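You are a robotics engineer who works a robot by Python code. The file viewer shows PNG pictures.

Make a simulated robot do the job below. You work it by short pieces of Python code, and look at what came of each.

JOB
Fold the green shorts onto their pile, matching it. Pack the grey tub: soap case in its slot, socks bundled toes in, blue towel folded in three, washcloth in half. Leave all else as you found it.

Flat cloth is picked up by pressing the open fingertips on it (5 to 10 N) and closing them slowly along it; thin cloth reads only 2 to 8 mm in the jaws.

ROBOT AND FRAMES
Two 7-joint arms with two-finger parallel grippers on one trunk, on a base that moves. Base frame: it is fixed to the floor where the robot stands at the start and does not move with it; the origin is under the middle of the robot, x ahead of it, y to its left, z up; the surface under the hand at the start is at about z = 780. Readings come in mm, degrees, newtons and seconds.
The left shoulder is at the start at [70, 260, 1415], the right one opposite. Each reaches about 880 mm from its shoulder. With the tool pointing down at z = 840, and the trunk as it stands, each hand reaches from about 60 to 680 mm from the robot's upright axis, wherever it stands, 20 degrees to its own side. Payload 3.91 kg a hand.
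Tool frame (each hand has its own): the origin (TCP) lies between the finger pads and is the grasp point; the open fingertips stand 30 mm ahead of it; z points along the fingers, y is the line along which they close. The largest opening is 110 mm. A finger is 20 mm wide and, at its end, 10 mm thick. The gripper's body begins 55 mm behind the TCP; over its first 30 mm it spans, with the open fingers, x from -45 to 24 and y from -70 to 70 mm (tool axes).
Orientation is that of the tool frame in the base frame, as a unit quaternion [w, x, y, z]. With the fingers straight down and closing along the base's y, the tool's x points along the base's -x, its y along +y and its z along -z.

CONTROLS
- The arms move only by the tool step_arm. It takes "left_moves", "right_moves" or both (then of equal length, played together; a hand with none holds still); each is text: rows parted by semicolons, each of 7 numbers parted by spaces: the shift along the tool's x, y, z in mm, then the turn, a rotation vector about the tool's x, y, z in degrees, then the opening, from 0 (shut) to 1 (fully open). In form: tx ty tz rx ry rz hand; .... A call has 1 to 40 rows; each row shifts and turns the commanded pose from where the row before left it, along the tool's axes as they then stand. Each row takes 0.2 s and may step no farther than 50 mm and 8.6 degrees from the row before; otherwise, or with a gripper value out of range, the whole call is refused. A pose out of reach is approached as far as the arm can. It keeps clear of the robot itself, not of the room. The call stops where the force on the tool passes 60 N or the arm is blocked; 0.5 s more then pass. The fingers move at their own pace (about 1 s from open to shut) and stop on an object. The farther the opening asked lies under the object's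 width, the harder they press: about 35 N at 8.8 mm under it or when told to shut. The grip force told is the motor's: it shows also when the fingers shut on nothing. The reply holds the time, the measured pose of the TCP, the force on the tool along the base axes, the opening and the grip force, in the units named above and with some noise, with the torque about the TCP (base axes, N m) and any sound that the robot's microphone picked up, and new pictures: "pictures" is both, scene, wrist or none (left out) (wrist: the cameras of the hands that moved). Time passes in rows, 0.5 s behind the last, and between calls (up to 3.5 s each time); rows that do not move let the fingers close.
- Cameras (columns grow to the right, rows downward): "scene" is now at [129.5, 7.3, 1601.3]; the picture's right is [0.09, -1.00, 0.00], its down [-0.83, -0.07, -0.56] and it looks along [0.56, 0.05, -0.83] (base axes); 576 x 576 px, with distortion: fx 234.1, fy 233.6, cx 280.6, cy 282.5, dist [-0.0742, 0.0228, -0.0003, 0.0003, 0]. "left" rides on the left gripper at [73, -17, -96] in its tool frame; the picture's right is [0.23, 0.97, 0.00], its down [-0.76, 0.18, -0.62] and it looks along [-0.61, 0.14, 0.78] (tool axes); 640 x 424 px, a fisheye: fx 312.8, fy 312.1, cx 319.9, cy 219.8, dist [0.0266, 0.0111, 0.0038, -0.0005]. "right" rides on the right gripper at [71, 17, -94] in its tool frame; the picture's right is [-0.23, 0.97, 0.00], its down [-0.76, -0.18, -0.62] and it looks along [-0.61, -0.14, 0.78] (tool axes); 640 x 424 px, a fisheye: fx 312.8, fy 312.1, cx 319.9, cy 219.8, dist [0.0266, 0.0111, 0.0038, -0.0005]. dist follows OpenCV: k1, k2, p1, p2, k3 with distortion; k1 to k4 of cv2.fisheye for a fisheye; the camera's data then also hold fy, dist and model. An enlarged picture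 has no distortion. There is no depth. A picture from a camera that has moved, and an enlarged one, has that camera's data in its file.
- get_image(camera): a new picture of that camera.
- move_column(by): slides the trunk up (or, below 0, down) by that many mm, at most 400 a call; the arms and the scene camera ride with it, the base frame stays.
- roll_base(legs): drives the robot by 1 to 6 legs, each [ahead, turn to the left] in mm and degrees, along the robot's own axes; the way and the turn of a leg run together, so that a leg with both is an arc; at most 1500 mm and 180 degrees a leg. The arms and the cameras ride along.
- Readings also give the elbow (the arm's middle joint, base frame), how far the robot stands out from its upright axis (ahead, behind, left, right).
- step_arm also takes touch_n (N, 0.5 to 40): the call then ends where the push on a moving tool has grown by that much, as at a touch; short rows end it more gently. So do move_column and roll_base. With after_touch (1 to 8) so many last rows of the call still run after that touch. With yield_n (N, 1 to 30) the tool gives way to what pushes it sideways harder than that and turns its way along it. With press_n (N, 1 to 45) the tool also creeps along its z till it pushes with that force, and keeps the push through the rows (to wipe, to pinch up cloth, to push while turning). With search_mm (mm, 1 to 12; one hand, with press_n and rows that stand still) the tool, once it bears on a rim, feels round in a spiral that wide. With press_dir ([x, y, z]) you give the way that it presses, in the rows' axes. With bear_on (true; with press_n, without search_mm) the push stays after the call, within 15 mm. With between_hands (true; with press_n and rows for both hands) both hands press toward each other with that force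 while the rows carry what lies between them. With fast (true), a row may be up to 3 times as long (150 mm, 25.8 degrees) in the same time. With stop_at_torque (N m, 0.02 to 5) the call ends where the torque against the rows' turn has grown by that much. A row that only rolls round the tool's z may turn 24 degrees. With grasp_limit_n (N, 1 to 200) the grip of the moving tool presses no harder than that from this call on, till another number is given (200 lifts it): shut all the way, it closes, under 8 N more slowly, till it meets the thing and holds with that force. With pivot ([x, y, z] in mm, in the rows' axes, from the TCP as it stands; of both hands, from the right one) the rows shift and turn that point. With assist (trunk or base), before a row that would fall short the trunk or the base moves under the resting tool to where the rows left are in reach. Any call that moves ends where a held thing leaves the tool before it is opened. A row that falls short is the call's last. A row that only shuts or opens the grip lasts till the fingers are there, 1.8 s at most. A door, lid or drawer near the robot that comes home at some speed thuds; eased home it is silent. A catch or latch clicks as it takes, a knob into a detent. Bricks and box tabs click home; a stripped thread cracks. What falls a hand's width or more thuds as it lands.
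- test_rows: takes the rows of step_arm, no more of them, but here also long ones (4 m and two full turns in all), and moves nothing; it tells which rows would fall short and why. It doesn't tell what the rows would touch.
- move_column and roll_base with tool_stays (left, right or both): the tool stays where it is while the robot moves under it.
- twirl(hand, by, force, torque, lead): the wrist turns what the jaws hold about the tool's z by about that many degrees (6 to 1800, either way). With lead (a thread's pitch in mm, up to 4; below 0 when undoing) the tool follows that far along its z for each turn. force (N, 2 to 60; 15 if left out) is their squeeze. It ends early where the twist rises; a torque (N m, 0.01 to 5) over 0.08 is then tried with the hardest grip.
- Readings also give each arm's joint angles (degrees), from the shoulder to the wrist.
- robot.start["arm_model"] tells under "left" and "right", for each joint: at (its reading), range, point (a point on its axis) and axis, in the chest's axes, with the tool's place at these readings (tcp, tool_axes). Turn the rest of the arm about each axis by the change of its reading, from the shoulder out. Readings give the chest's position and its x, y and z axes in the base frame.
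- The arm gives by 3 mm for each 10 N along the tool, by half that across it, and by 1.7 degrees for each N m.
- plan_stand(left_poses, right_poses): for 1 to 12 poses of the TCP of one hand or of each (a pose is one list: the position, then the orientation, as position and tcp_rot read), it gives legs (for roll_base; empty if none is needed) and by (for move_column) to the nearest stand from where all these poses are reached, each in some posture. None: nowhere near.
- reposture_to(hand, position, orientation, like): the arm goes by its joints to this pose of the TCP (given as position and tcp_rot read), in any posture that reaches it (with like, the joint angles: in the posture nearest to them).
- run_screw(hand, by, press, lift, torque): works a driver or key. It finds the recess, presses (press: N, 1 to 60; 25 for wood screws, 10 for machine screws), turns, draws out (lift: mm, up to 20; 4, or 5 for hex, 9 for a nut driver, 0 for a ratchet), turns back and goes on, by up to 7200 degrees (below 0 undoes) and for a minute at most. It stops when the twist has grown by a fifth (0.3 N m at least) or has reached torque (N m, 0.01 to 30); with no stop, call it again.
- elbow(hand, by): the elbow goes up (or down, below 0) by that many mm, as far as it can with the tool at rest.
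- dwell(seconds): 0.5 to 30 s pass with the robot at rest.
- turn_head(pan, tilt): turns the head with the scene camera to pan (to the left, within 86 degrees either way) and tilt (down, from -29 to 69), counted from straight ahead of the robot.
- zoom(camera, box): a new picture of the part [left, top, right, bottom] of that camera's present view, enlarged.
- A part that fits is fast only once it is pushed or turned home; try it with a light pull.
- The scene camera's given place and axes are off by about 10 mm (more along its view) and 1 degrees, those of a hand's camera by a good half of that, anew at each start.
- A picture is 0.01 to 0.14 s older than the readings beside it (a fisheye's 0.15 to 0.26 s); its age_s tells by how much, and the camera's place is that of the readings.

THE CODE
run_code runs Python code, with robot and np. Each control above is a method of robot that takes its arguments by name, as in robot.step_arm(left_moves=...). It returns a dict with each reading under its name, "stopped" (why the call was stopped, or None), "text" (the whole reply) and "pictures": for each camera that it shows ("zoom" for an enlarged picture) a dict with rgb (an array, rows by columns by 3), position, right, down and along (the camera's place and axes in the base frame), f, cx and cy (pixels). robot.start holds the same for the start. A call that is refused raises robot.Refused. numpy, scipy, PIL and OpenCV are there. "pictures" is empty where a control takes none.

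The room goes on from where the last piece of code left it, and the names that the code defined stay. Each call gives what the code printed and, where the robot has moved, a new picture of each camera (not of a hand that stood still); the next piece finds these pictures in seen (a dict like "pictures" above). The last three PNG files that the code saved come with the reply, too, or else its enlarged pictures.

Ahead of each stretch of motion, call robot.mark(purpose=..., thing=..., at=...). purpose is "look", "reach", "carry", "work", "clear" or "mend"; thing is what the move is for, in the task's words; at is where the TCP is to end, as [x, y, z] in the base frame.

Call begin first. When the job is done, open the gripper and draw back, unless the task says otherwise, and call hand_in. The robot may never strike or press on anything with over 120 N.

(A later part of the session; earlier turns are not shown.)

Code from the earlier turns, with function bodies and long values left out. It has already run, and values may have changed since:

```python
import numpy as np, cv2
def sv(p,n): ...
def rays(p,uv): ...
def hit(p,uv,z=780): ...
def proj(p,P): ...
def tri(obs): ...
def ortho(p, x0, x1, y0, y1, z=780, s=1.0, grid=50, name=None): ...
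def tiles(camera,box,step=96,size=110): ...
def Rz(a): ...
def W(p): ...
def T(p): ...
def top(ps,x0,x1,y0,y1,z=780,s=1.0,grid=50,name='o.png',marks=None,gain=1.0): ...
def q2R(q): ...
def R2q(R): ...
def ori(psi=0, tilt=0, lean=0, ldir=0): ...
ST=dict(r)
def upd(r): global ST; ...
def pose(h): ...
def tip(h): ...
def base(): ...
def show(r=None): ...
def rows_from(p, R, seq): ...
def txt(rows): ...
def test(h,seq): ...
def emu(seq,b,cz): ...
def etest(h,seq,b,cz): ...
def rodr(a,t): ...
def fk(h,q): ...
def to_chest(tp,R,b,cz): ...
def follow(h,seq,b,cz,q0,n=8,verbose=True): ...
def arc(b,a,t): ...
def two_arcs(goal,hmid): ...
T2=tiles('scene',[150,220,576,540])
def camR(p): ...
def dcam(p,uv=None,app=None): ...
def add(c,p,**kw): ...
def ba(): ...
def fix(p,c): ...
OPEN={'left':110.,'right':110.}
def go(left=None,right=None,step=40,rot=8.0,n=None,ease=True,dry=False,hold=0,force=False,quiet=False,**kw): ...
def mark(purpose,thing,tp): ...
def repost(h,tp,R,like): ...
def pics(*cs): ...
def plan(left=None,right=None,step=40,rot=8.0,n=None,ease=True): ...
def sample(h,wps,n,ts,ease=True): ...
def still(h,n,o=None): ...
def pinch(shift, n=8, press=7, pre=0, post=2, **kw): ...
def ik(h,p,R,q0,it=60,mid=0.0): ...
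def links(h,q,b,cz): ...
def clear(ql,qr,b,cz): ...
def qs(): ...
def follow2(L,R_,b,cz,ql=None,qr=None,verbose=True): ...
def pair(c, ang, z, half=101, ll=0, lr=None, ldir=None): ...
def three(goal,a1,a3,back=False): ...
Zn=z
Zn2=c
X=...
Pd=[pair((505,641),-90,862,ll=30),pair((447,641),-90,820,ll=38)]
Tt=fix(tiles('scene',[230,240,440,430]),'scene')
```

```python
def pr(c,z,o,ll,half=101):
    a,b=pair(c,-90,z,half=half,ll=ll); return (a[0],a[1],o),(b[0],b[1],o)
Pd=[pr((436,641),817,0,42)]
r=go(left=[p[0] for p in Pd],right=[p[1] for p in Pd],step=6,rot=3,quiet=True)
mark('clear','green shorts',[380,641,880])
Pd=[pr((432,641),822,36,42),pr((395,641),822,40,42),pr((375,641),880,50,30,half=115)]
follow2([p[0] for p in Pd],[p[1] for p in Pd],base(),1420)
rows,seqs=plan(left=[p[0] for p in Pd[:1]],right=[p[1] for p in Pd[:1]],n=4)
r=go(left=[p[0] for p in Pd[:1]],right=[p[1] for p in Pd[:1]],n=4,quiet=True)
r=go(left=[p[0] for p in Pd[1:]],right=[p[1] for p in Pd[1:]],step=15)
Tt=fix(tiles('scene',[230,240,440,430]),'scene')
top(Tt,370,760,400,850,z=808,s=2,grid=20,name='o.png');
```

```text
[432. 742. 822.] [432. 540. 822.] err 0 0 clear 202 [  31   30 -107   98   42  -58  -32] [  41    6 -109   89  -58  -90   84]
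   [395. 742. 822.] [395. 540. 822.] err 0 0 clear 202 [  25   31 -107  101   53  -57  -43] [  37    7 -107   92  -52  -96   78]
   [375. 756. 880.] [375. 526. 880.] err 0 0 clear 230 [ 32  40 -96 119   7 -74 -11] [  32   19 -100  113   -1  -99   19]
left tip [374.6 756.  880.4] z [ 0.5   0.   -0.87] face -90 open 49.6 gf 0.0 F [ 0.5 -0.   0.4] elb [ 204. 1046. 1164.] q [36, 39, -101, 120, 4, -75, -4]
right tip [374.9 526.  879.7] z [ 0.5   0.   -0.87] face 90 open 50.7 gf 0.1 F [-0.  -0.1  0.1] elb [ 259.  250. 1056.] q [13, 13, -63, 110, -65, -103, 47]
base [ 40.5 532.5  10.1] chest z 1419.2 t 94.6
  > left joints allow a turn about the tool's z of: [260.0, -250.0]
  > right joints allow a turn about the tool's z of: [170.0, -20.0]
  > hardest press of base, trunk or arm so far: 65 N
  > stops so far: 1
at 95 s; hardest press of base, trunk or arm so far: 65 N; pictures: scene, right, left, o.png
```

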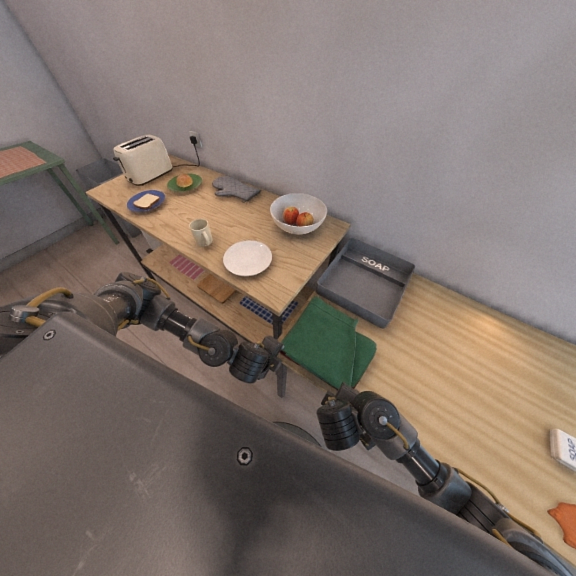

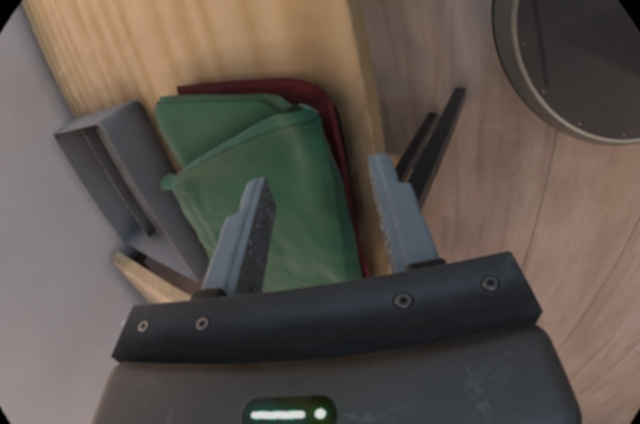

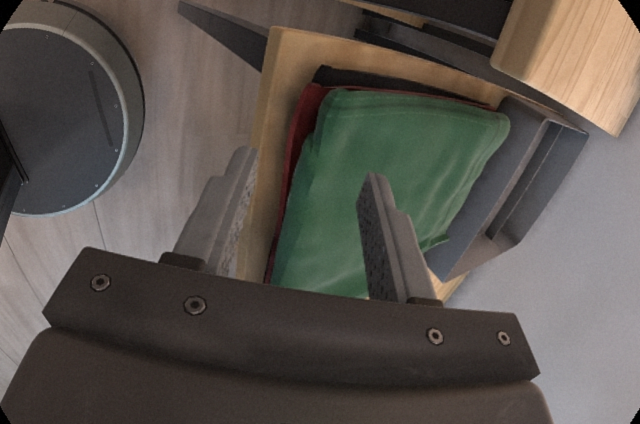

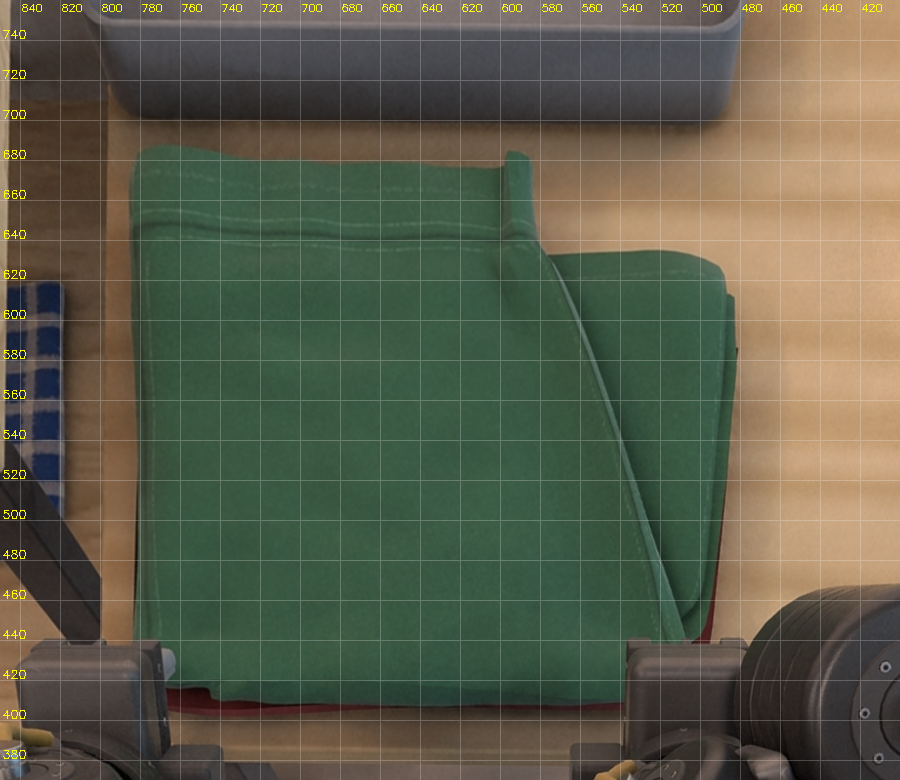

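```python
def rel(p,R,b_from,b_to):
    # the pose that rides to (p,R) when the base goes from b_from to b_to
    Rr=Rz(b_from[2]-b_to[2]); return Rr@(np.array(p,float)-[b_to[0],b_to[1],0])+[b_from[0],b_from[1],0],Rr@R
def body(x,y,z,psi=0,tilt=0,b=None):
    b=base() if b is None else b
    return Rz(b[2])@np.array([x,y,z],float)+[b[0],b[1],0],ori(b[2]+psi,tilt)
Tt=fix(tiles('scene',[300,220,430,340]),'scene')
top(Tt,690,1120,440,850,z=781,s=1.6,grid=20,name='o1.png');top(Tt,690,1120,440,850,z=842,s=1.6,grid=20,name='o2.png');
bS=(290,270,-15)
ps,Rs_=rel([644,-97,900],ori(90,15),base(),bS)
print(ps)
w,qr=follow('right',[(ps,Rs_,110)],base(),1420,qs()[1])
w,qr=follow('right',[([644,-97,790],ori(90,15),110),([644,-97,930],ori(90,15),110)],bS,1420,qr)
for b in [(360,340,40),(370,340,50)]:
    w,_=follow('right',[([1020,600,930],ori(0,15),110)],b,1420,qr); follow('right',[([1020,600,795],ori(0,15),110)],b,1320,_)
pk=body(330,340,1080,-45,10)
follow('left',[(pk[0],pk[1],50)],base(),1420,qs()[0])
go(left=[(pk[0],pk[1],50)],right=[(ps,Rs_,110)],dry=True)
```

```text
[516.72511134 350.35087498 900.        ]
    right [517. 350. 900.] err 5 q [  10  -10   20  100    0 -113 -123] elbow [ 237.  358. 1056.]
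    right [644 -97 790] err 0 q [  14   -8   13   74   51  -94 -166] elbow [ 415.   12. 1062.]
    right [644 -97 930] err 70 q [   6  -21   36  108  -32 -113 -109] elbow [ 384.   98. 1065.]
    right [1020  600  930] err 0 q [ 39  -3 -19  56  33 -85  25] elbow [ 763.  374. 1146.]
    right [1020  600  795] err 0 q [ 38   1 -19  53  -3 -81  58] elbow [ 779.  352. 1042.]
    right [1020  600  930] err 0 q [ 33   6 -19  67  60 -92   5] elbow [ 785.  384. 1120.]
    right [1020  600  795] err 0 q [ 29   5 -13  67  37 -86  23] elbow [ 770.  371. 1006.]
    left [ 306.  925. 1080.] err 8 q [ 117   60 -145  142  -50  -18  113] elbow [ 197. 1150. 1489.]
rows 10 TEST: left hand would fall short: row 7, 8, 9, 10 (row 7: joint 6 at its end (1 is at the shoulder); short by 31.0 mm and 7.0 degrees; another posture of the arm reaches the last pose; with assist the robot looks for a place from which the rows are in reach)
at 95 s; hardest press of base, trunk or arm so far: 65 N; pictures: scene, o1.png, o2.png
```

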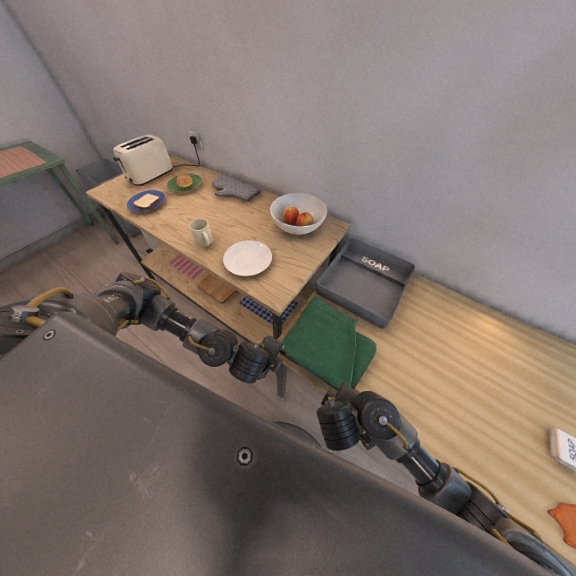

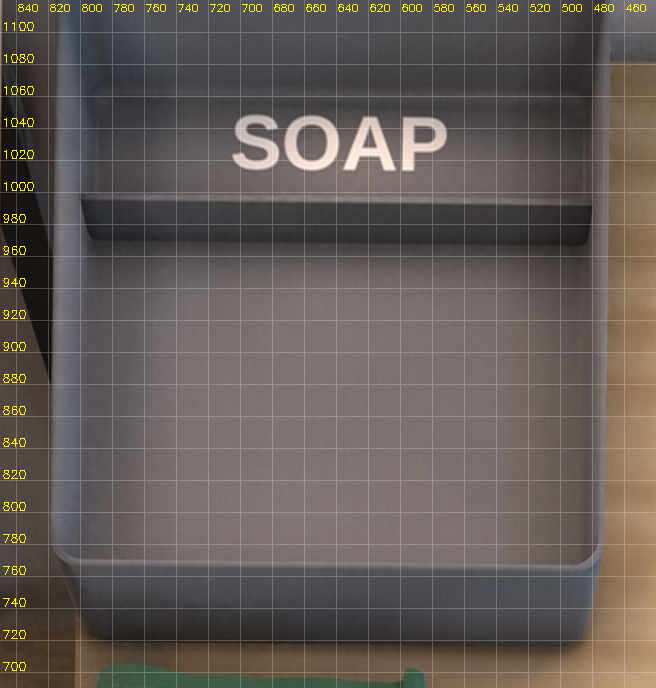

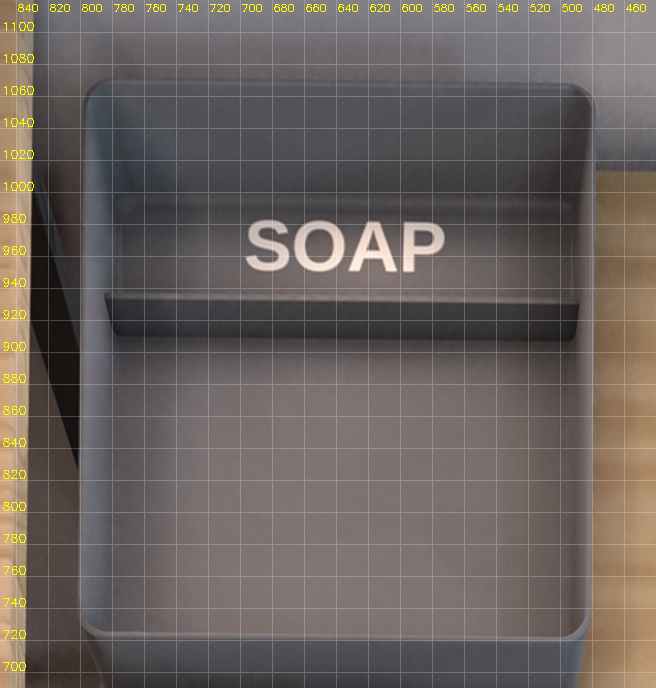

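```python
QH=np.array([78.,25,-108,95,-68,-15,100])
def high(h,tp,R,b=None,cz=None,q7=None):
    b=base() if b is None else b; cz=ST['chest position'][2] if cz is None else cz
    p,Rc=to_chest(tp,R,b,cz); best=None
    for j7 in ([q7] if q7 is not None else (-120,-40,40,120)):
        q=QH.copy(); q[6]=j7
        for _ in range(4): q,e,P=ik(h,p,Rc,q,mid=0.1)
        c=e*10+abs(q[2]+108)+max(0,abs(q[6])-150)
        if best is None or c<best[0]: best=(c,q,e)
    return best[1],best[2]
def jpath(h,q1):
    q0=np.array(ST[h+'_joint angles']); b=base(); cz=ST['chest position'][2]
    for s in (.2,.4,.6,.8):
        p,R,P,_=fk(h,q0+(q1-q0)*s); f=lambda a:(Rz(b[2])@a+[b[0],b[1],cz]).round()
        print('    ',h,s,'tip',f(p+30*R[:,2]),'elbow',f(P[3]))
q1,e=high('right',ps,Rs_); print(q1.round(),e); jpath('right',q1)
pk=body(390,330,1060,-45,8)
q2,e=high('left',*pk); print(q2.round(),e); jpath('left',q2)
w,qr=follow('right',[([644,-97,790],ori(90,15),110),([644,-97,930],ori(90,15),110)],bS,1420,q1)
for b in [(360,340,40)]:
    w,_=follow('right',[([1017,620,930],ori(0,15),110)],b,1420,qr); follow('right',[([1017,620,795],ori(0,15),110)],b,1320,_)
print(three(bS,70,70))
```

```text
[  69.   44. -107.   97.  -51.   -6.   33.] 5.08802151351153e-06
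     right 0.2 tip [400. 523. 857.] elbow [ 327.  223. 1087.]
     right 0.4 tip [429. 497. 843.] elbow [ 384.  194. 1132.]
     right 0.6 tip [460. 454. 843.] elbow [ 427.  164. 1186.]
     right 0.8 tip [490. 402. 862.] elbow [ 454.  132. 1245.]
[  91.   60. -109.  132.  -69.  -15.  114.] 0.000261242463651121
     left 0.2 tip [413. 759. 920.] elbow [ 231. 1073. 1214.]
     left 0.4 tip [426. 776. 955.] elbow [ 246. 1096. 1267.]
     left 0.6 tip [420. 811. 986.] elbow [ 250. 1116. 1320.]
     left 0.8 tip [ 399.  863. 1020.] elbow [ 241. 1133. 1370.]
    right [644 -97 790] err 0 q [  57   36 -107   76  -42   -4   22] elbow [ 494. -260. 1235.]
    right [644 -97 930] err 0 q [  72   45 -107  101  -54   -6   36] elbow [ 487. -310. 1325.]
    right [1017  620  930] err 0 q [  73    4 -101   33  -64  -14  160] elbow [ 855.  420. 1302.]
    right [1017  620  795] err 0 q [  69   -2 -103   16  -59   -9  152] elbow [ 817.  445. 1176.]
[[70, -66.10470479461368], [237.52725698394175, 0], [70, 41.00470479461368]]
at 95 s; hardest press of base, trunk or arm so far: 65 N; pictures: none, as the robot has not moved
```

```python
ps,Rs_=rel([644,-97,960],ori(90,15),base(),bS)
q1,e=high('right',ps,Rs_); jpath('right',q1)
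mark('clear','green shorts',pk[0])
r=repost('left',pk[0],pk[1],q2)
mark('reach','soap case',[644,-97,790])
r=repost('right',ps,Rs_,q1)
r=upd(robot.roll_base(legs=three(bS,70,70))); show(r)
Rc,=pics('right'); top([Rc],560,740,-190,0,z=810,s=4,grid=20,name='o.png');
```

```text
right 0.2 tip [411. 526. 870.] elbow [ 336.  221. 1093.]
     right 0.4 tip [445. 501. 869.] elbow [ 398.  190. 1145.]
     right 0.6 tip [477. 456. 881.] elbow [ 442.  156. 1209.]
     right 0.8 tip [502. 402. 912.] elbow [ 465.  121. 1278.]
left tip [ 366.9  925.9 1059.9] z [ 0.11 -0.08 -0.99] face -35 open 49.6 gf 0.1 F [ 0.2 -0.4  0.2] elb [ 224. 1146. 1415.] q [91, 60, -109, 132, -69, -14, 114]
right tip [375.1 526.  879.5] z [ 0.5   0.   -0.87] face 90 open 50.7 gf 0.2 F [-0.2 -0.4  0.5] elb [ 259.  250. 1057.] q [13, 13, -63, 110, -65, -103, 47]
base [ 40.5 532.5  10.1] chest z 1419.5 t 97.4
  > hardest press of base, trunk or arm so far: 65 N
  > stops so far: 1
left tip [ 366.9  925.9 1059.7] z [ 0.11 -0.08 -0.99] face -35 open 49.6 gf 0.1 F [ 0.  -0.3  0.1] elb [ 224. 1146. 1415.] q [91, 60, -109, 132, -68, -15, 114]
right tip [516.7 350.2 960.4] z [-0.11  0.23 -0.97] face -245 open 50.7 gf 0.2 F [-0.2  0.   0. ] elb [ 463.   83. 1339.] q [75, 47, -104, 105, -58, -5, 39]
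base [ 40.5 532.5  10.1] chest z 1420.1 t 100.1
  > hardest press of base, trunk or arm so far: 65 N
  > stops so far: 1
left tip [ 751.7  480.8 1059.6] z [ 0.06 -0.12 -0.99] face -61 open 49.6 gf 0.0 F [ 0.1 -0.2  0.1] elb [ 718.  742. 1415.] q [91, 60, -109, 132, -69, -15, 114]
right tip [ 637.1 -102.7  959.9] z [ 0.    0.26 -0.97] face 89 open 50.7 gf 0.1 F [ 0.3 -0.2  0.2] elb [ 473. -319. 1338.] q [75, 47, -104, 105, -58, -5, 39]
base [285.3 267.5 -15.9] chest z 1420.1 t 107.1
  > hardest press of base, trunk or arm so far: 65 N
  > stops so far: 1
at 107 s; hardest press of base, trunk or arm so far: 65 N; pictures: scene, right, left, o.png
```

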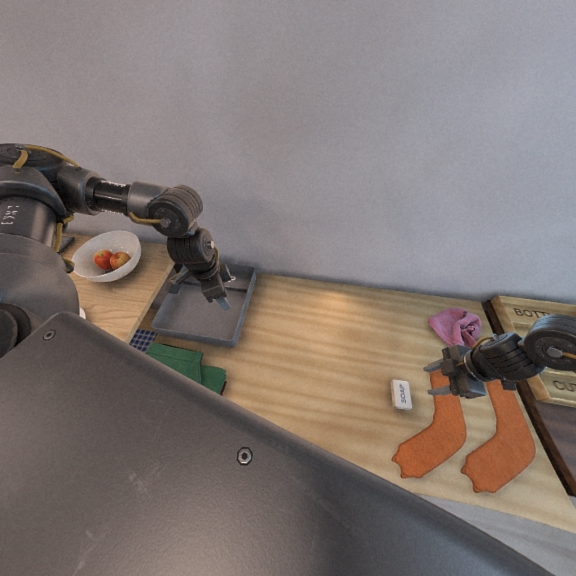

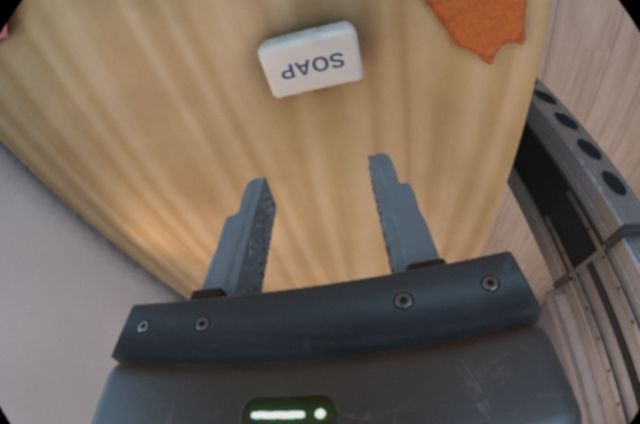

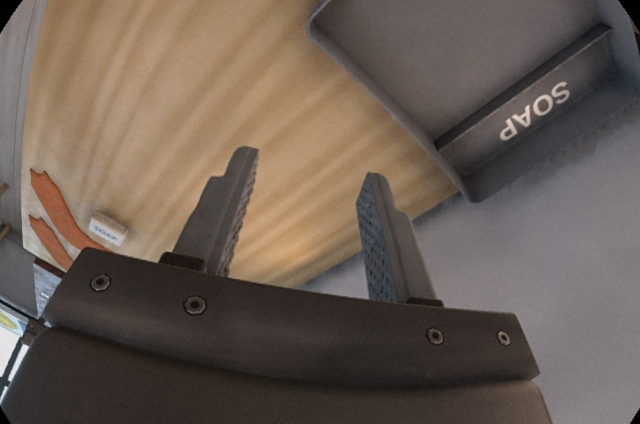

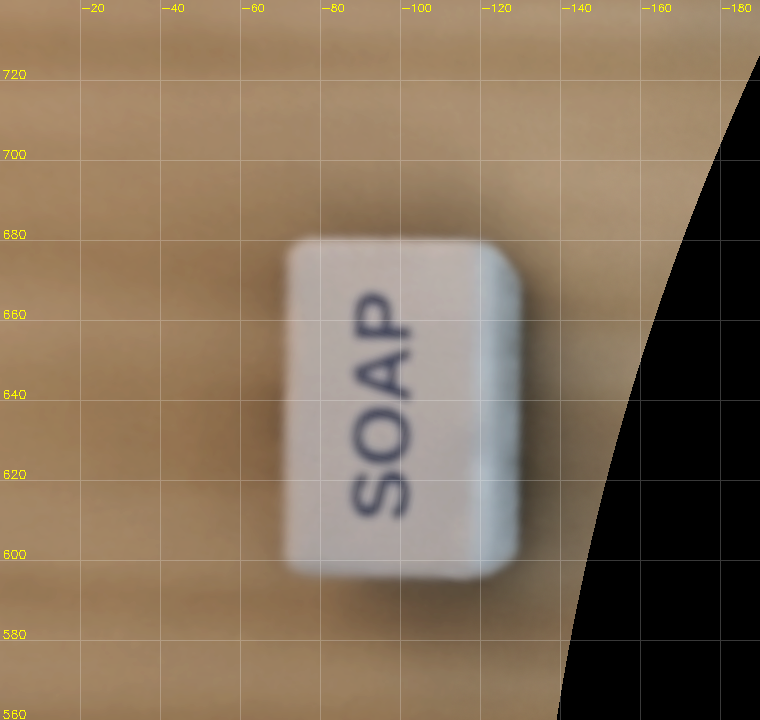

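```python
OPEN['right']=50.7; OPEN['left']=49.6
r=go(right=[([638,-97,850],ori(90,15),106),([638,-94,786],ori(90,15),106)],step=25)
def grip(h,o=0,lim=None,n=1,**kw):
    hs=[h] if isinstance(h,str) else h
    a={}
    for x in hs:
        o0=OPEN[x]; a[x+'_moves']=txt([[0,0,0,0,0,0,(o0+(o-o0)*(i+1)/n)/110.] for i in range(n)]); OPEN[x]=o
    if lim: kw['grasp_limit_n']=lim
    r=upd(robot.step_arm(**a,**kw)); show(r); return r
r=grip('right',0,lim=18)
```

```text
left tip [ 751.2  480.7 1059.9] z [ 0.07 -0.12 -0.99] face -61 open 49.6 gf 0.1 F [-0.2 -0.3  0.2] elb [ 718.  742. 1415.] q [91, 60, -109, 132, -68, -15, 114]
right tip [637.9 -94.5 786.2] z [ 0.    0.26 -0.97] face 90 open 106.5 gf 0.0 F [ 0.1 -0.   0.1] elb [ 489. -258. 1233.] q [57, 35, -108, 76, -41, -3, 22]
base [285.3 267.5 -15.9] chest z 1420.7 t 109.3
  > right joints allow a turn about the tool's z of: [200.0, -210.0]
  > hardest press of base, trunk or arm so far: 65 N
  > stops so far: 1
left tip [ 751.2  480.5 1059.9] z [ 0.07 -0.12 -0.99] face -61 open 49.6 gf 0.2 F [ 0.2 -0.1  0.1] elb [ 718.  742. 1415.] q [91, 60, -109, 132, -68, -15, 114]
right tip [637.7 -94.4 785.7] z [ 0.    0.26 -0.97] face 90 open 86.7 gf 17.4 F [ 0.1 -0.3  0.3] elb [ 489. -257. 1233.] q [57, 35, -108, 76, -41, -4, 22]
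base [285.3 267.5 -15.9] chest z 1420.7 t 110.7
  > right joints allow a turn about the tool's z of: [200.0, -210.0]
  > hardest press of base, trunk or arm so far: 65 N
  > stops so far: 1
at 111 s; hardest press of base, trunk or arm so far: 65 N; pictures: scene, right
```

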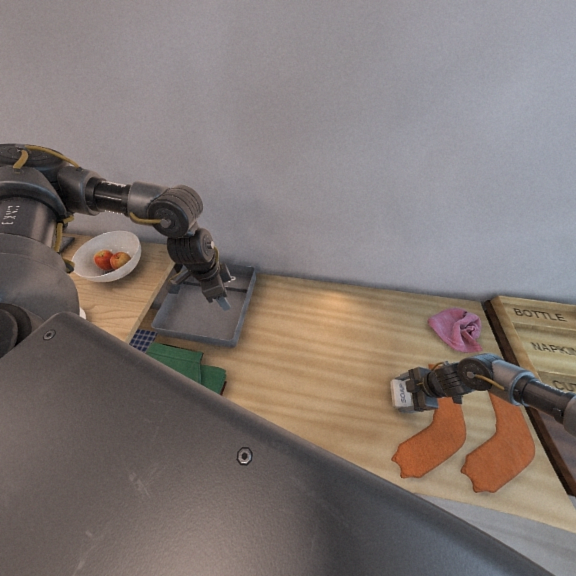

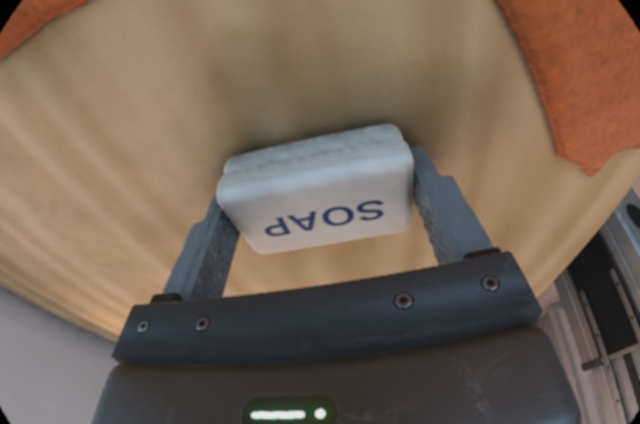

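```python
for a,t in [(60,56),(70,60),(70,52),(60,64)]:
    b=arc(base(),a,t); print(b.round())
    ph,Rh=rel([1000,575,930],ori(0,15),base(),b)
    w,q=follow('right',[([650,-90,880],ori(80,15),0),(ph,Rh,0)],base(),1420,qs()[1])
    follow('right',[([1019,575,900],ori(0,15),0),([1019,575,790],ori(0,15),0)],b,1300,q)
    print('  left hand',rel(tip('left'),pose('left')[1],b,base())[0].round())
```

```text
[342. 280.  40.]
    right [650 -90 880] err 0 q [  66   41 -107   94  -48   -8   41] elbow [ 485. -294. 1290.]
    right [ 898. -113.  930.] err 0 q [  72   -2 -102   19  -63   -9  154] elbow [ 637.  -56. 1298.]
    right [1019  575  900] err 0 q [  82    4 -102   35  -72   -9  162] elbow [ 848.  368. 1241.]
    right [1019  575  790] err 11 q [  68  -11 -145    4  -51   29  170] elbow [ 761.  406. 1138.]
  left hand [ 426.  785. 1060.]
[350. 284.  44.]
    right [650 -90 880] err 0 q [  66   41 -107   94  -48   -8   41] elbow [ 485. -294. 1290.]
    right [ 862. -150.  930.] err 0 q [ 73  11 -99  43 -66 -17 166] elbow [ 615. -141. 1303.]
    right [1019  575  900] err 0 q [ 82  15 -98  51 -75 -15 170] elbow [ 893.  354. 1241.]
    right [1019  575  790] err 0 q [  71    7 -101   29  -61  -12  158] elbow [ 848.  383. 1170.]
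  left hand [ 399.  794. 1060.]
[352. 279.  36.]
    right [650 -90 880] err 0 q [  66   41 -107   94  -48   -8   41] elbow [ 485. -294. 1290.]
    right [917. -61. 930.] err 2 q [  71  -15 -138    9  -56   21  170] elbow [ 635.   18. 1283.]
    right [1019  575  900] err 0 q [  81   -6 -103   20  -71   -5  154] elbow [ 816.  385. 1235.]
    right [1019  575  790] err 16 q [  68  -15 -145    4  -50   27  170] elbow [ 757.  393. 1139.]
  left hand [ 471.  778. 1060.]
[340. 283.  48.]
    right [650 -90 880] err 0 q [  66   41 -107   94  -48   -8   41] elbow [ 485. -294. 1290.]
    right [ 837. -198.  930.] err 0 q [ 71  19 -95  48 -67 -21 167] elbow [ 592. -185. 1300.]
    right [1019  575  900] err 0 q [ 79  22 -92  55 -77 -19 170] elbow [ 903.  350. 1233.]
    right [1019  575  790] err 0 q [  71   15 -100   38  -62  -14  162] elbow [ 867.  376. 1173.]
  left hand [ 353.  795. 1060.]
at 111 s; hardest press of base, trunk or arm so far: 65 N; pictures: none, as the robot has not moved
```

```python
mark('carry','soap case',[1019,575,790])
b=arc(base(),70,60)
ph,Rh=rel([995,575,985],ori(0,15),base(),b)
r=go(right=[([650,-95,880],ori(82,15)),(ph,Rh)],step=40)
r=upd(robot.roll_base(legs=[[70,60]])); 
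r=upd(robot.move_column(by=-110)); show(r)
Rc,=pics('right'); top([Rc],900,1100,450,750,z=781,s=3,grid=20,name='o.png',marks=[tip('right')]);
```

```text
left tip [ 751.4  480.6 1059.8] z [ 0.07 -0.12 -0.99] face -61 open 49.6 gf 0.1 F [-0.  -0.1  0.2] elb [ 718.  742. 1415.] q [91, 60, -109, 132, -69, -15, 114]
right tip [ 860.8 -144.1  985.2] z [ 0.13 -0.23 -0.97] face -60 open 86.7 gf 17.7 F [-0.3 -0.  -0.8] elb [ 611. -165. 1318.] q [74, 15, -85, 51, -77, -27, 167]
base [285.3 267.5 -15.9] chest z 1420.1 t 116.3
  > right joints allow a turn about the tool's z of: [10.0, -360.0]
  > hardest press of base, trunk or arm so far: 65 N
  > stops so far: 1
left tip [401.5 793.3 950.6] z [ 0.14 -0.   -0.99] face -1 open 49.6 gf 0.0 F [ 0.1 -0.1  0.4] elb [ 159.  895. 1304.] q [91, 60, -109, 132, -69, -15, 114]
right tip [996.8 573.8 875.8] z [ 0.26 -0.   -0.97] face 0 open 86.7 gf 16.7 F [ 0.5 -0.4 -0.8] elb [ 891.  347. 1208.] q [74, 15, -85, 52, -78, -27, 168]
base [352.8 285.8  43.9] chest z 1310.8 t 121.5
  > hardest press of base, trunk or arm so far: 65 N
  > stops so far: 1
at 122 s; hardest press of base, trunk or arm so far: 65 N; pictures: scene, right, left, o.png
```

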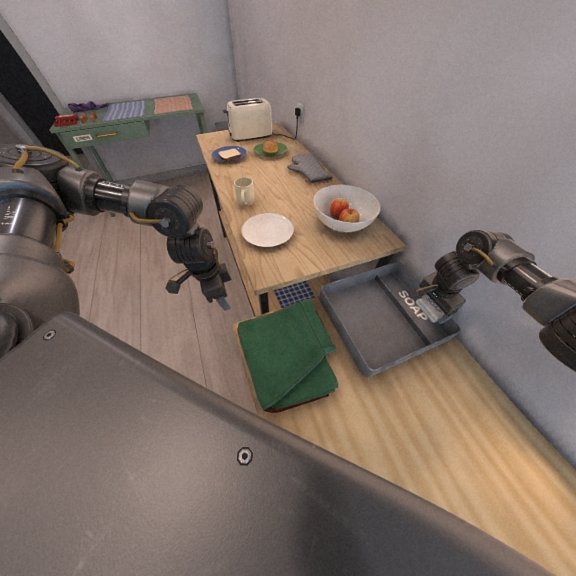

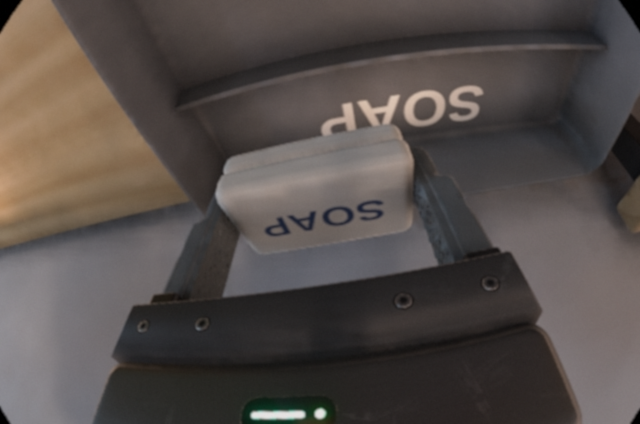

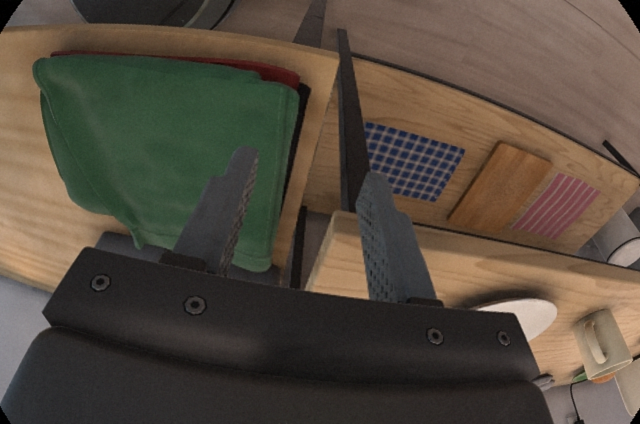

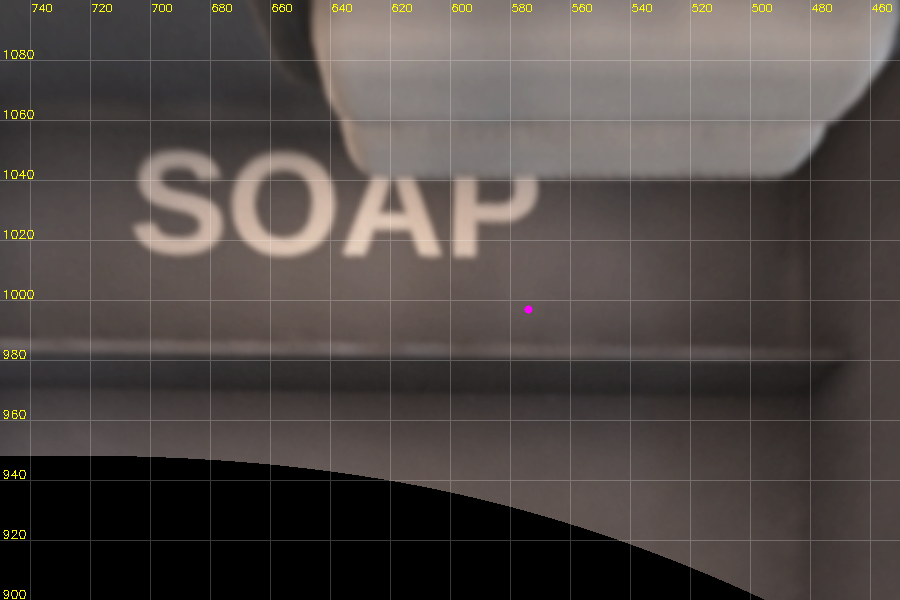

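```python
r=go(right=[([1018,580,845],ori(0,15)),([1019,580,797],ori(0,15))],step=20,quiet=True)
r=go(right=[([1019,580,784],ori(0,15))],step=3,touch_n=3,ease=False)
OPEN['right']=86.7
mark('clear','soap case',[960,560,920])
r=grip('right',106,lim=200)
t=tip('right')
r=go(right=[([t[0]-5,t[1],860],None),([960,540,925],ori(10,12))],step=30)
```

```text
STOPPED: stopped in row 4 (right hand): the force on the tool changed by as much as was asked; the commanded pose now lies on the row's line, as far along as the tool got
left tip [402.  793.6 950.3] z [ 0.14 -0.   -0.99] face -1 open 49.6 gf 0.0 F [-0.3 -0.3  0.3] elb [ 159.  895. 1304.] q [91, 60, -109, 132, -69, -15, 114]
right tip [1019.8  580.4  789.6] z [ 0.26 -0.   -0.97] face 0 open 86.7 gf 16.9 F [-0.1  0.2 -0.5] elb [ 838.  390. 1166.] q [68, 5, -89, 22, -61, -20, 148]
base [352.8 285.8  43.9] chest z 1310.7 t 124.5
  > right joints allow a turn about the tool's z of: [270.0, -360.0]
  > hardest press of base, trunk or arm so far: 65 N
  > stops so far: 1
  > stopped in row 4 (right hand): the force on the tool changed by as much as was asked; the commanded pose now lies on the row's line, as far along as the tool got
left tip [401.6 793.5 950.4] z [ 0.14 -0.   -0.99] face -1 open 49.6 gf 0.2 F [ 0.  -0.3  0.1] elb [ 159.  895. 1304.] q [91, 60, -109, 132, -69, -15, 114]
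right tip [1019.2  580.7  789.6] z [ 0.26 -0.   -0.97] face 0 open 105.7 gf 0.0 F [ 0.2 -0.4  0.3] elb [ 837.  390. 1166.] q [68, 5, -89, 22, -61, -20, 147]
base [352.8 285.8  43.9] chest z 1310.8 t 125.1
  > right joints allow a turn about the tool's z of: [270.0, -360.0]
  > hardest press of base, trunk or arm so far: 65 N
  > stops so far: 1
left tip [401.5 793.4 950.4] z [ 0.14 -0.   -0.99] face -1 open 49.6 gf 0.1 F [-0.  -0.1  0.2] elb [ 159.  895. 1304.] q [91, 60, -109, 132, -69, -15, 114]
right tip [960.4 540.1 925.4] z [ 0.21  0.04 -0.98] face 10 open 105.7 gf 0.0 F [ 0.2 -0.1  0.5] elb [ 752.  303. 1007.] q [32, 2, -8, 89, -6, -112, 46]
base [352.8 285.8  43.9] chest z 1310.4 t 129.4
  > right joints allow a turn about the tool's z of: [150.0, -20.0]
  > hardest press of base, trunk or arm so far: 65 N
  > stops so far: 1
at 129 s; hardest press of base, trunk or arm so far: 65 N; pictures: scene, right
```

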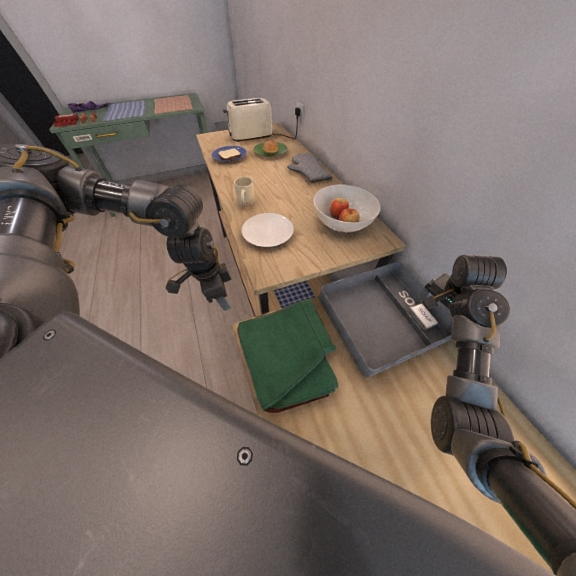

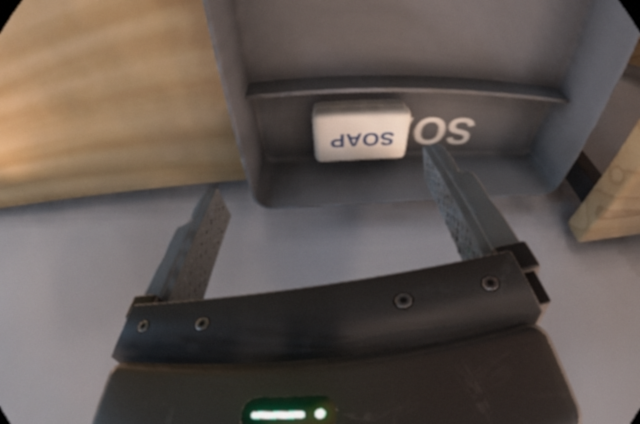

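```python
bK=(150,-230,0)
legs=three(bK,-120,-80,True); print(legs)
mark('reach','socks',[742,-452,783])
r=upd(robot.roll_base(legs=legs)); show(r)
Tt=fix(tiles('scene',[270,280,576,576]),'scene')
top(Tt,380,800,-520,0,z=783,s=2,grid=20,name='o.png');
top(fix(T2,'scene'),380,800,-520,0,z=783,s=2,grid=20,name='o2.png');
```

```text
[[-120, 32.891268951882026], [-376.8550746011316, 0], [-80, -76.79126895188203]]
STOPPED: stopped in leg 3: the robot was blocked (the scanner: something stands in the base's way); the commanded pose is now the measured one
left tip [210.3 295.3 950.2] z [ 0.14  0.01 -0.99] face 3 open 49.6 gf 0.0 F [ 0.2 -0.   0.2] elb [ -39.  380. 1304.] q [91, 60, -108, 132, -69, -15, 114]
right tip [785.4  81.2 925.2] z [ 0.2   0.05 -0.98] face 14 open 105.7 gf 0.2 F [0.1 0.5 0.3] elb [ 594. -169. 1008.] q [32, 1, -8, 89, -6, -112, 46]
base [ 196.  -213.1   48.2] chest z 1310.5 t 139.1
  > hardest press of base, trunk or arm so far: 65 N
  > stops so far: 2
  > stopped in leg 3: the robot was blocked (the scanner: something stands in the base's way); the commanded pose is now the measured one
at 139 s; hardest press of base, trunk or arm so far: 65 N; pictures: scene, right, left, o.png, o2.png
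```

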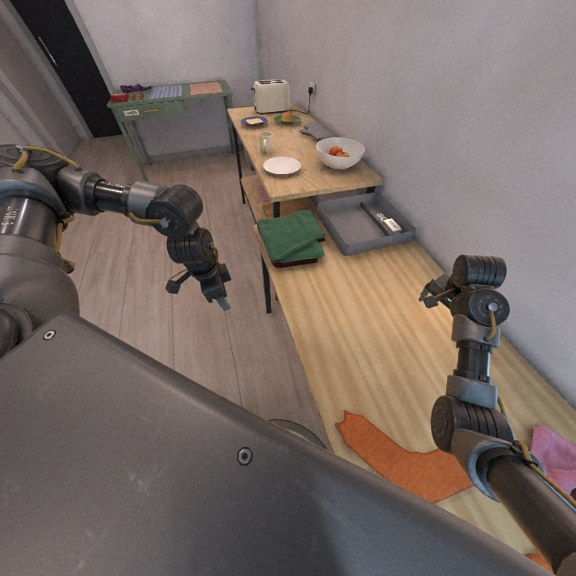

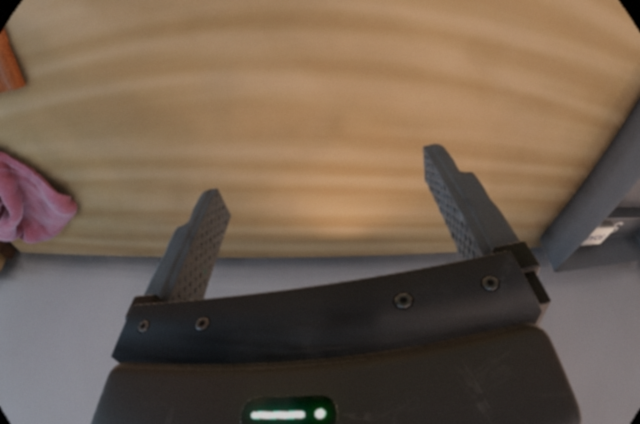

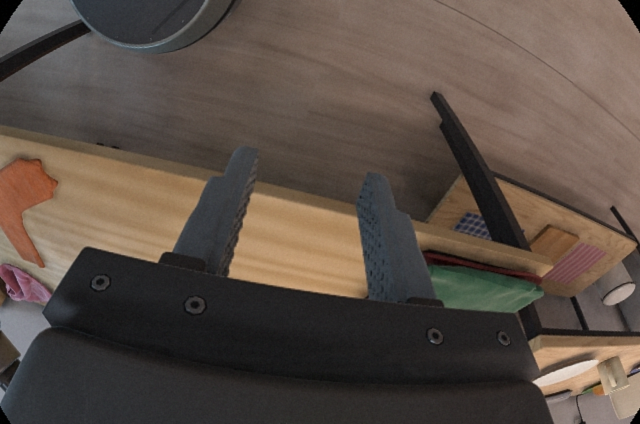

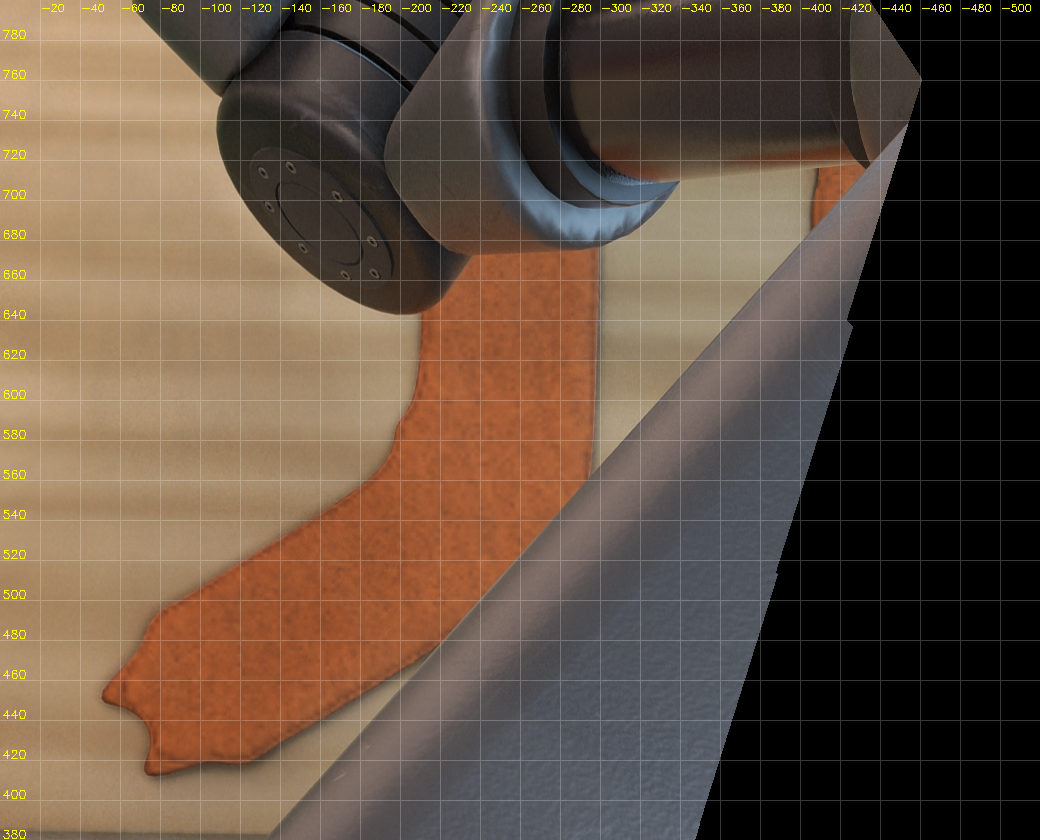

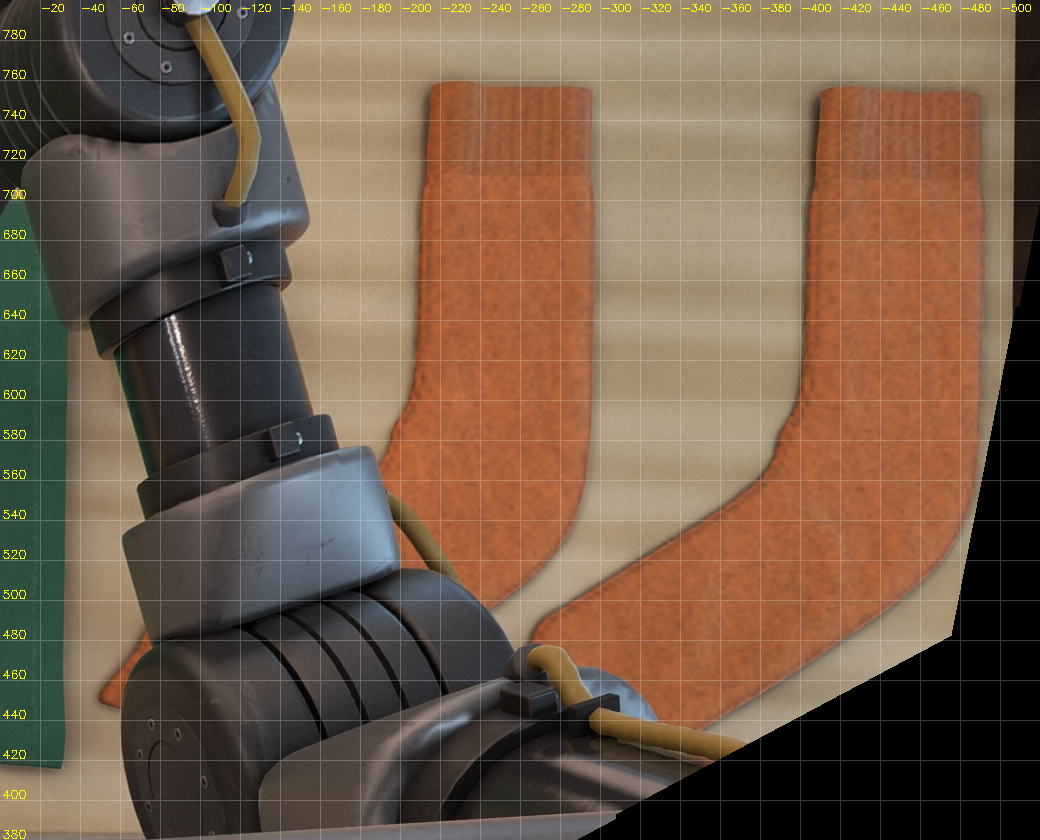

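```python
r=upd(robot.roll_base(legs=[[0,-42]])); show(r)
Tt=fix(tiles('scene',[270,280,576,576]),'scene')
top(Tt,380,800,-520,0,z=783,s=2,grid=20,name='o.png');
```

```text
STOPPED: stopped in leg 1: the robot was blocked (the scanner: something stands in the base's way); the commanded pose is now the measured one
left tip [214.8 295.3 950.2] z [ 0.14  0.01 -0.99] face 3 open 49.6 gf 0.1 F [ 0.2 -0.1  0.3] elb [ -34.  382. 1304.] q [91, 60, -108, 132, -69, -15, 114]
right tip [787.9  76.  925.2] z [ 0.2   0.04 -0.98] face 13 open 105.7 gf 0.0 F [-0.1  0.1  0.3] elb [ 594. -172. 1008.] q [32, 1, -8, 89, -6, -112, 46]
base [ 196.  -213.1   47.7] chest z 1310.5 t 141.3
  > hardest press of base, trunk or arm so far: 65 N
  > stops so far: 3
  > stopped in leg 1: the robot was blocked (the scanner: something stands in the base's way); the commanded pose is now the measured one
at 141 s; hardest press of base, trunk or arm so far: 65 N; pictures: scene, right, left, o.png
```

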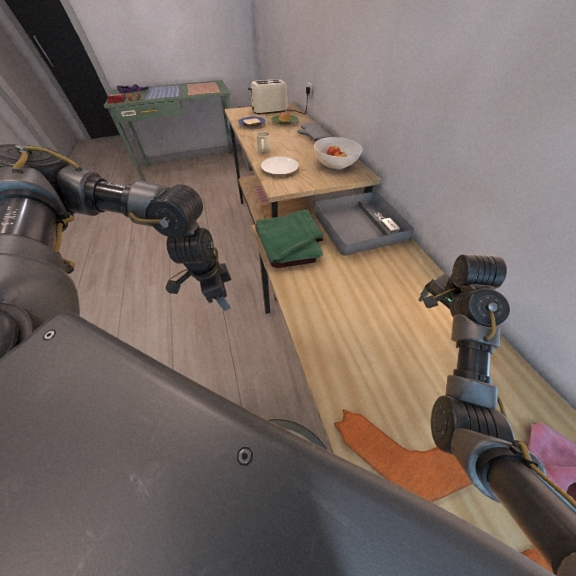

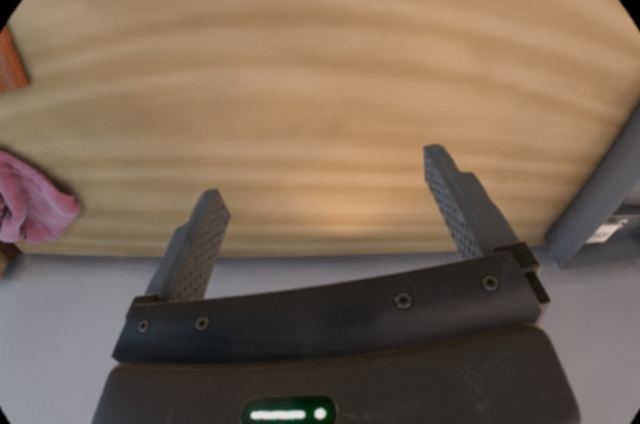

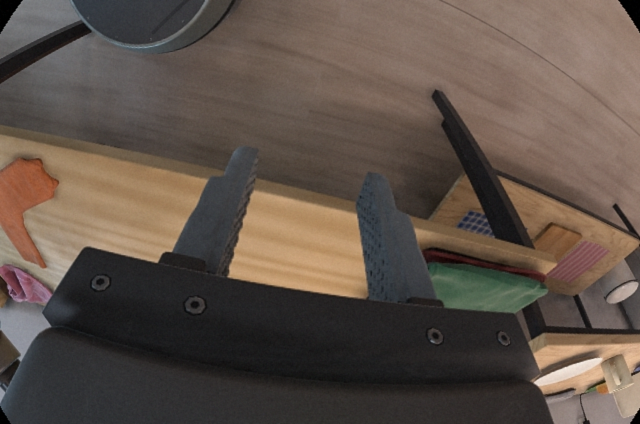

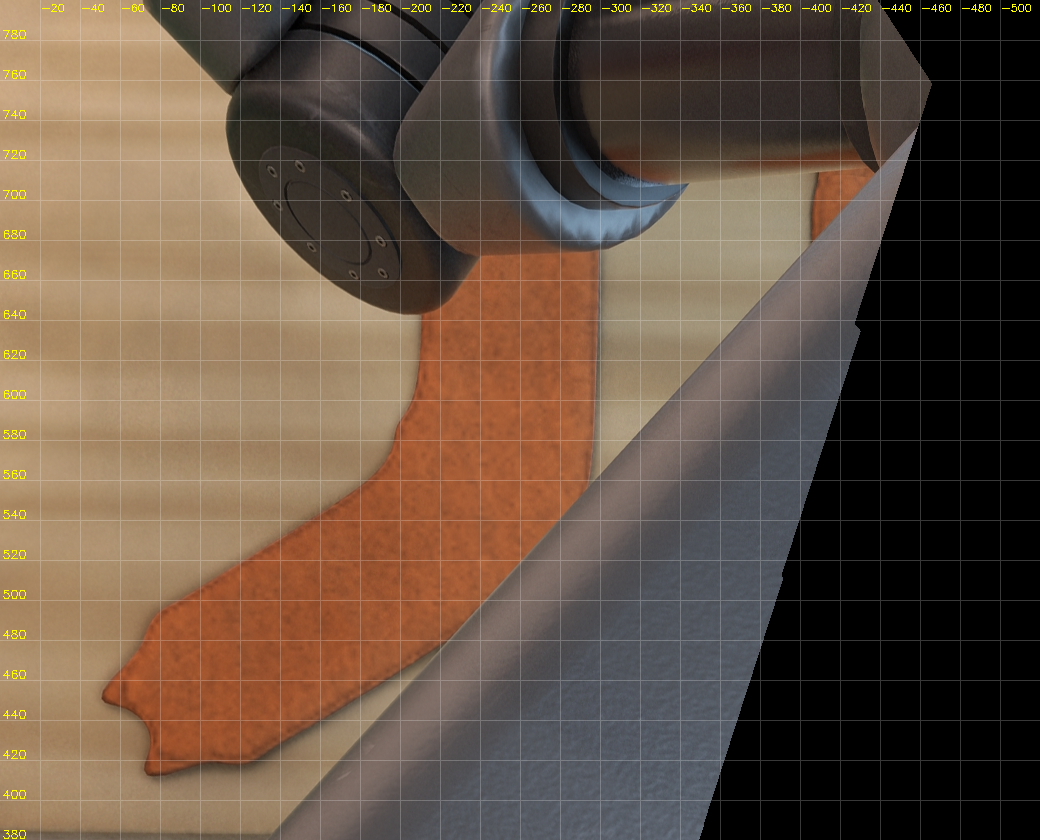

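```python
z=robot.zoom(camera='left',box=[0,0,260,160]); sv(z['pictures']['zoom'],'z1.png')
Lc,=pics('left'); top([Lc],-200,700,-700,200,z=60,s=0.8,grid=100,name='o.png',marks=[base()],gain=1.5);
print(ST['stands out'])
mark('look','floor beside the base',tip('right'))
r=upd(robot.turn_head(pan=-40,tilt=56))
```

```text
[660.0, 280.0, 640.0, 320.0]
at 143 s; hardest press of base, trunk or arm so far: 65 N; pictures: scene, z1.png, o.png
```

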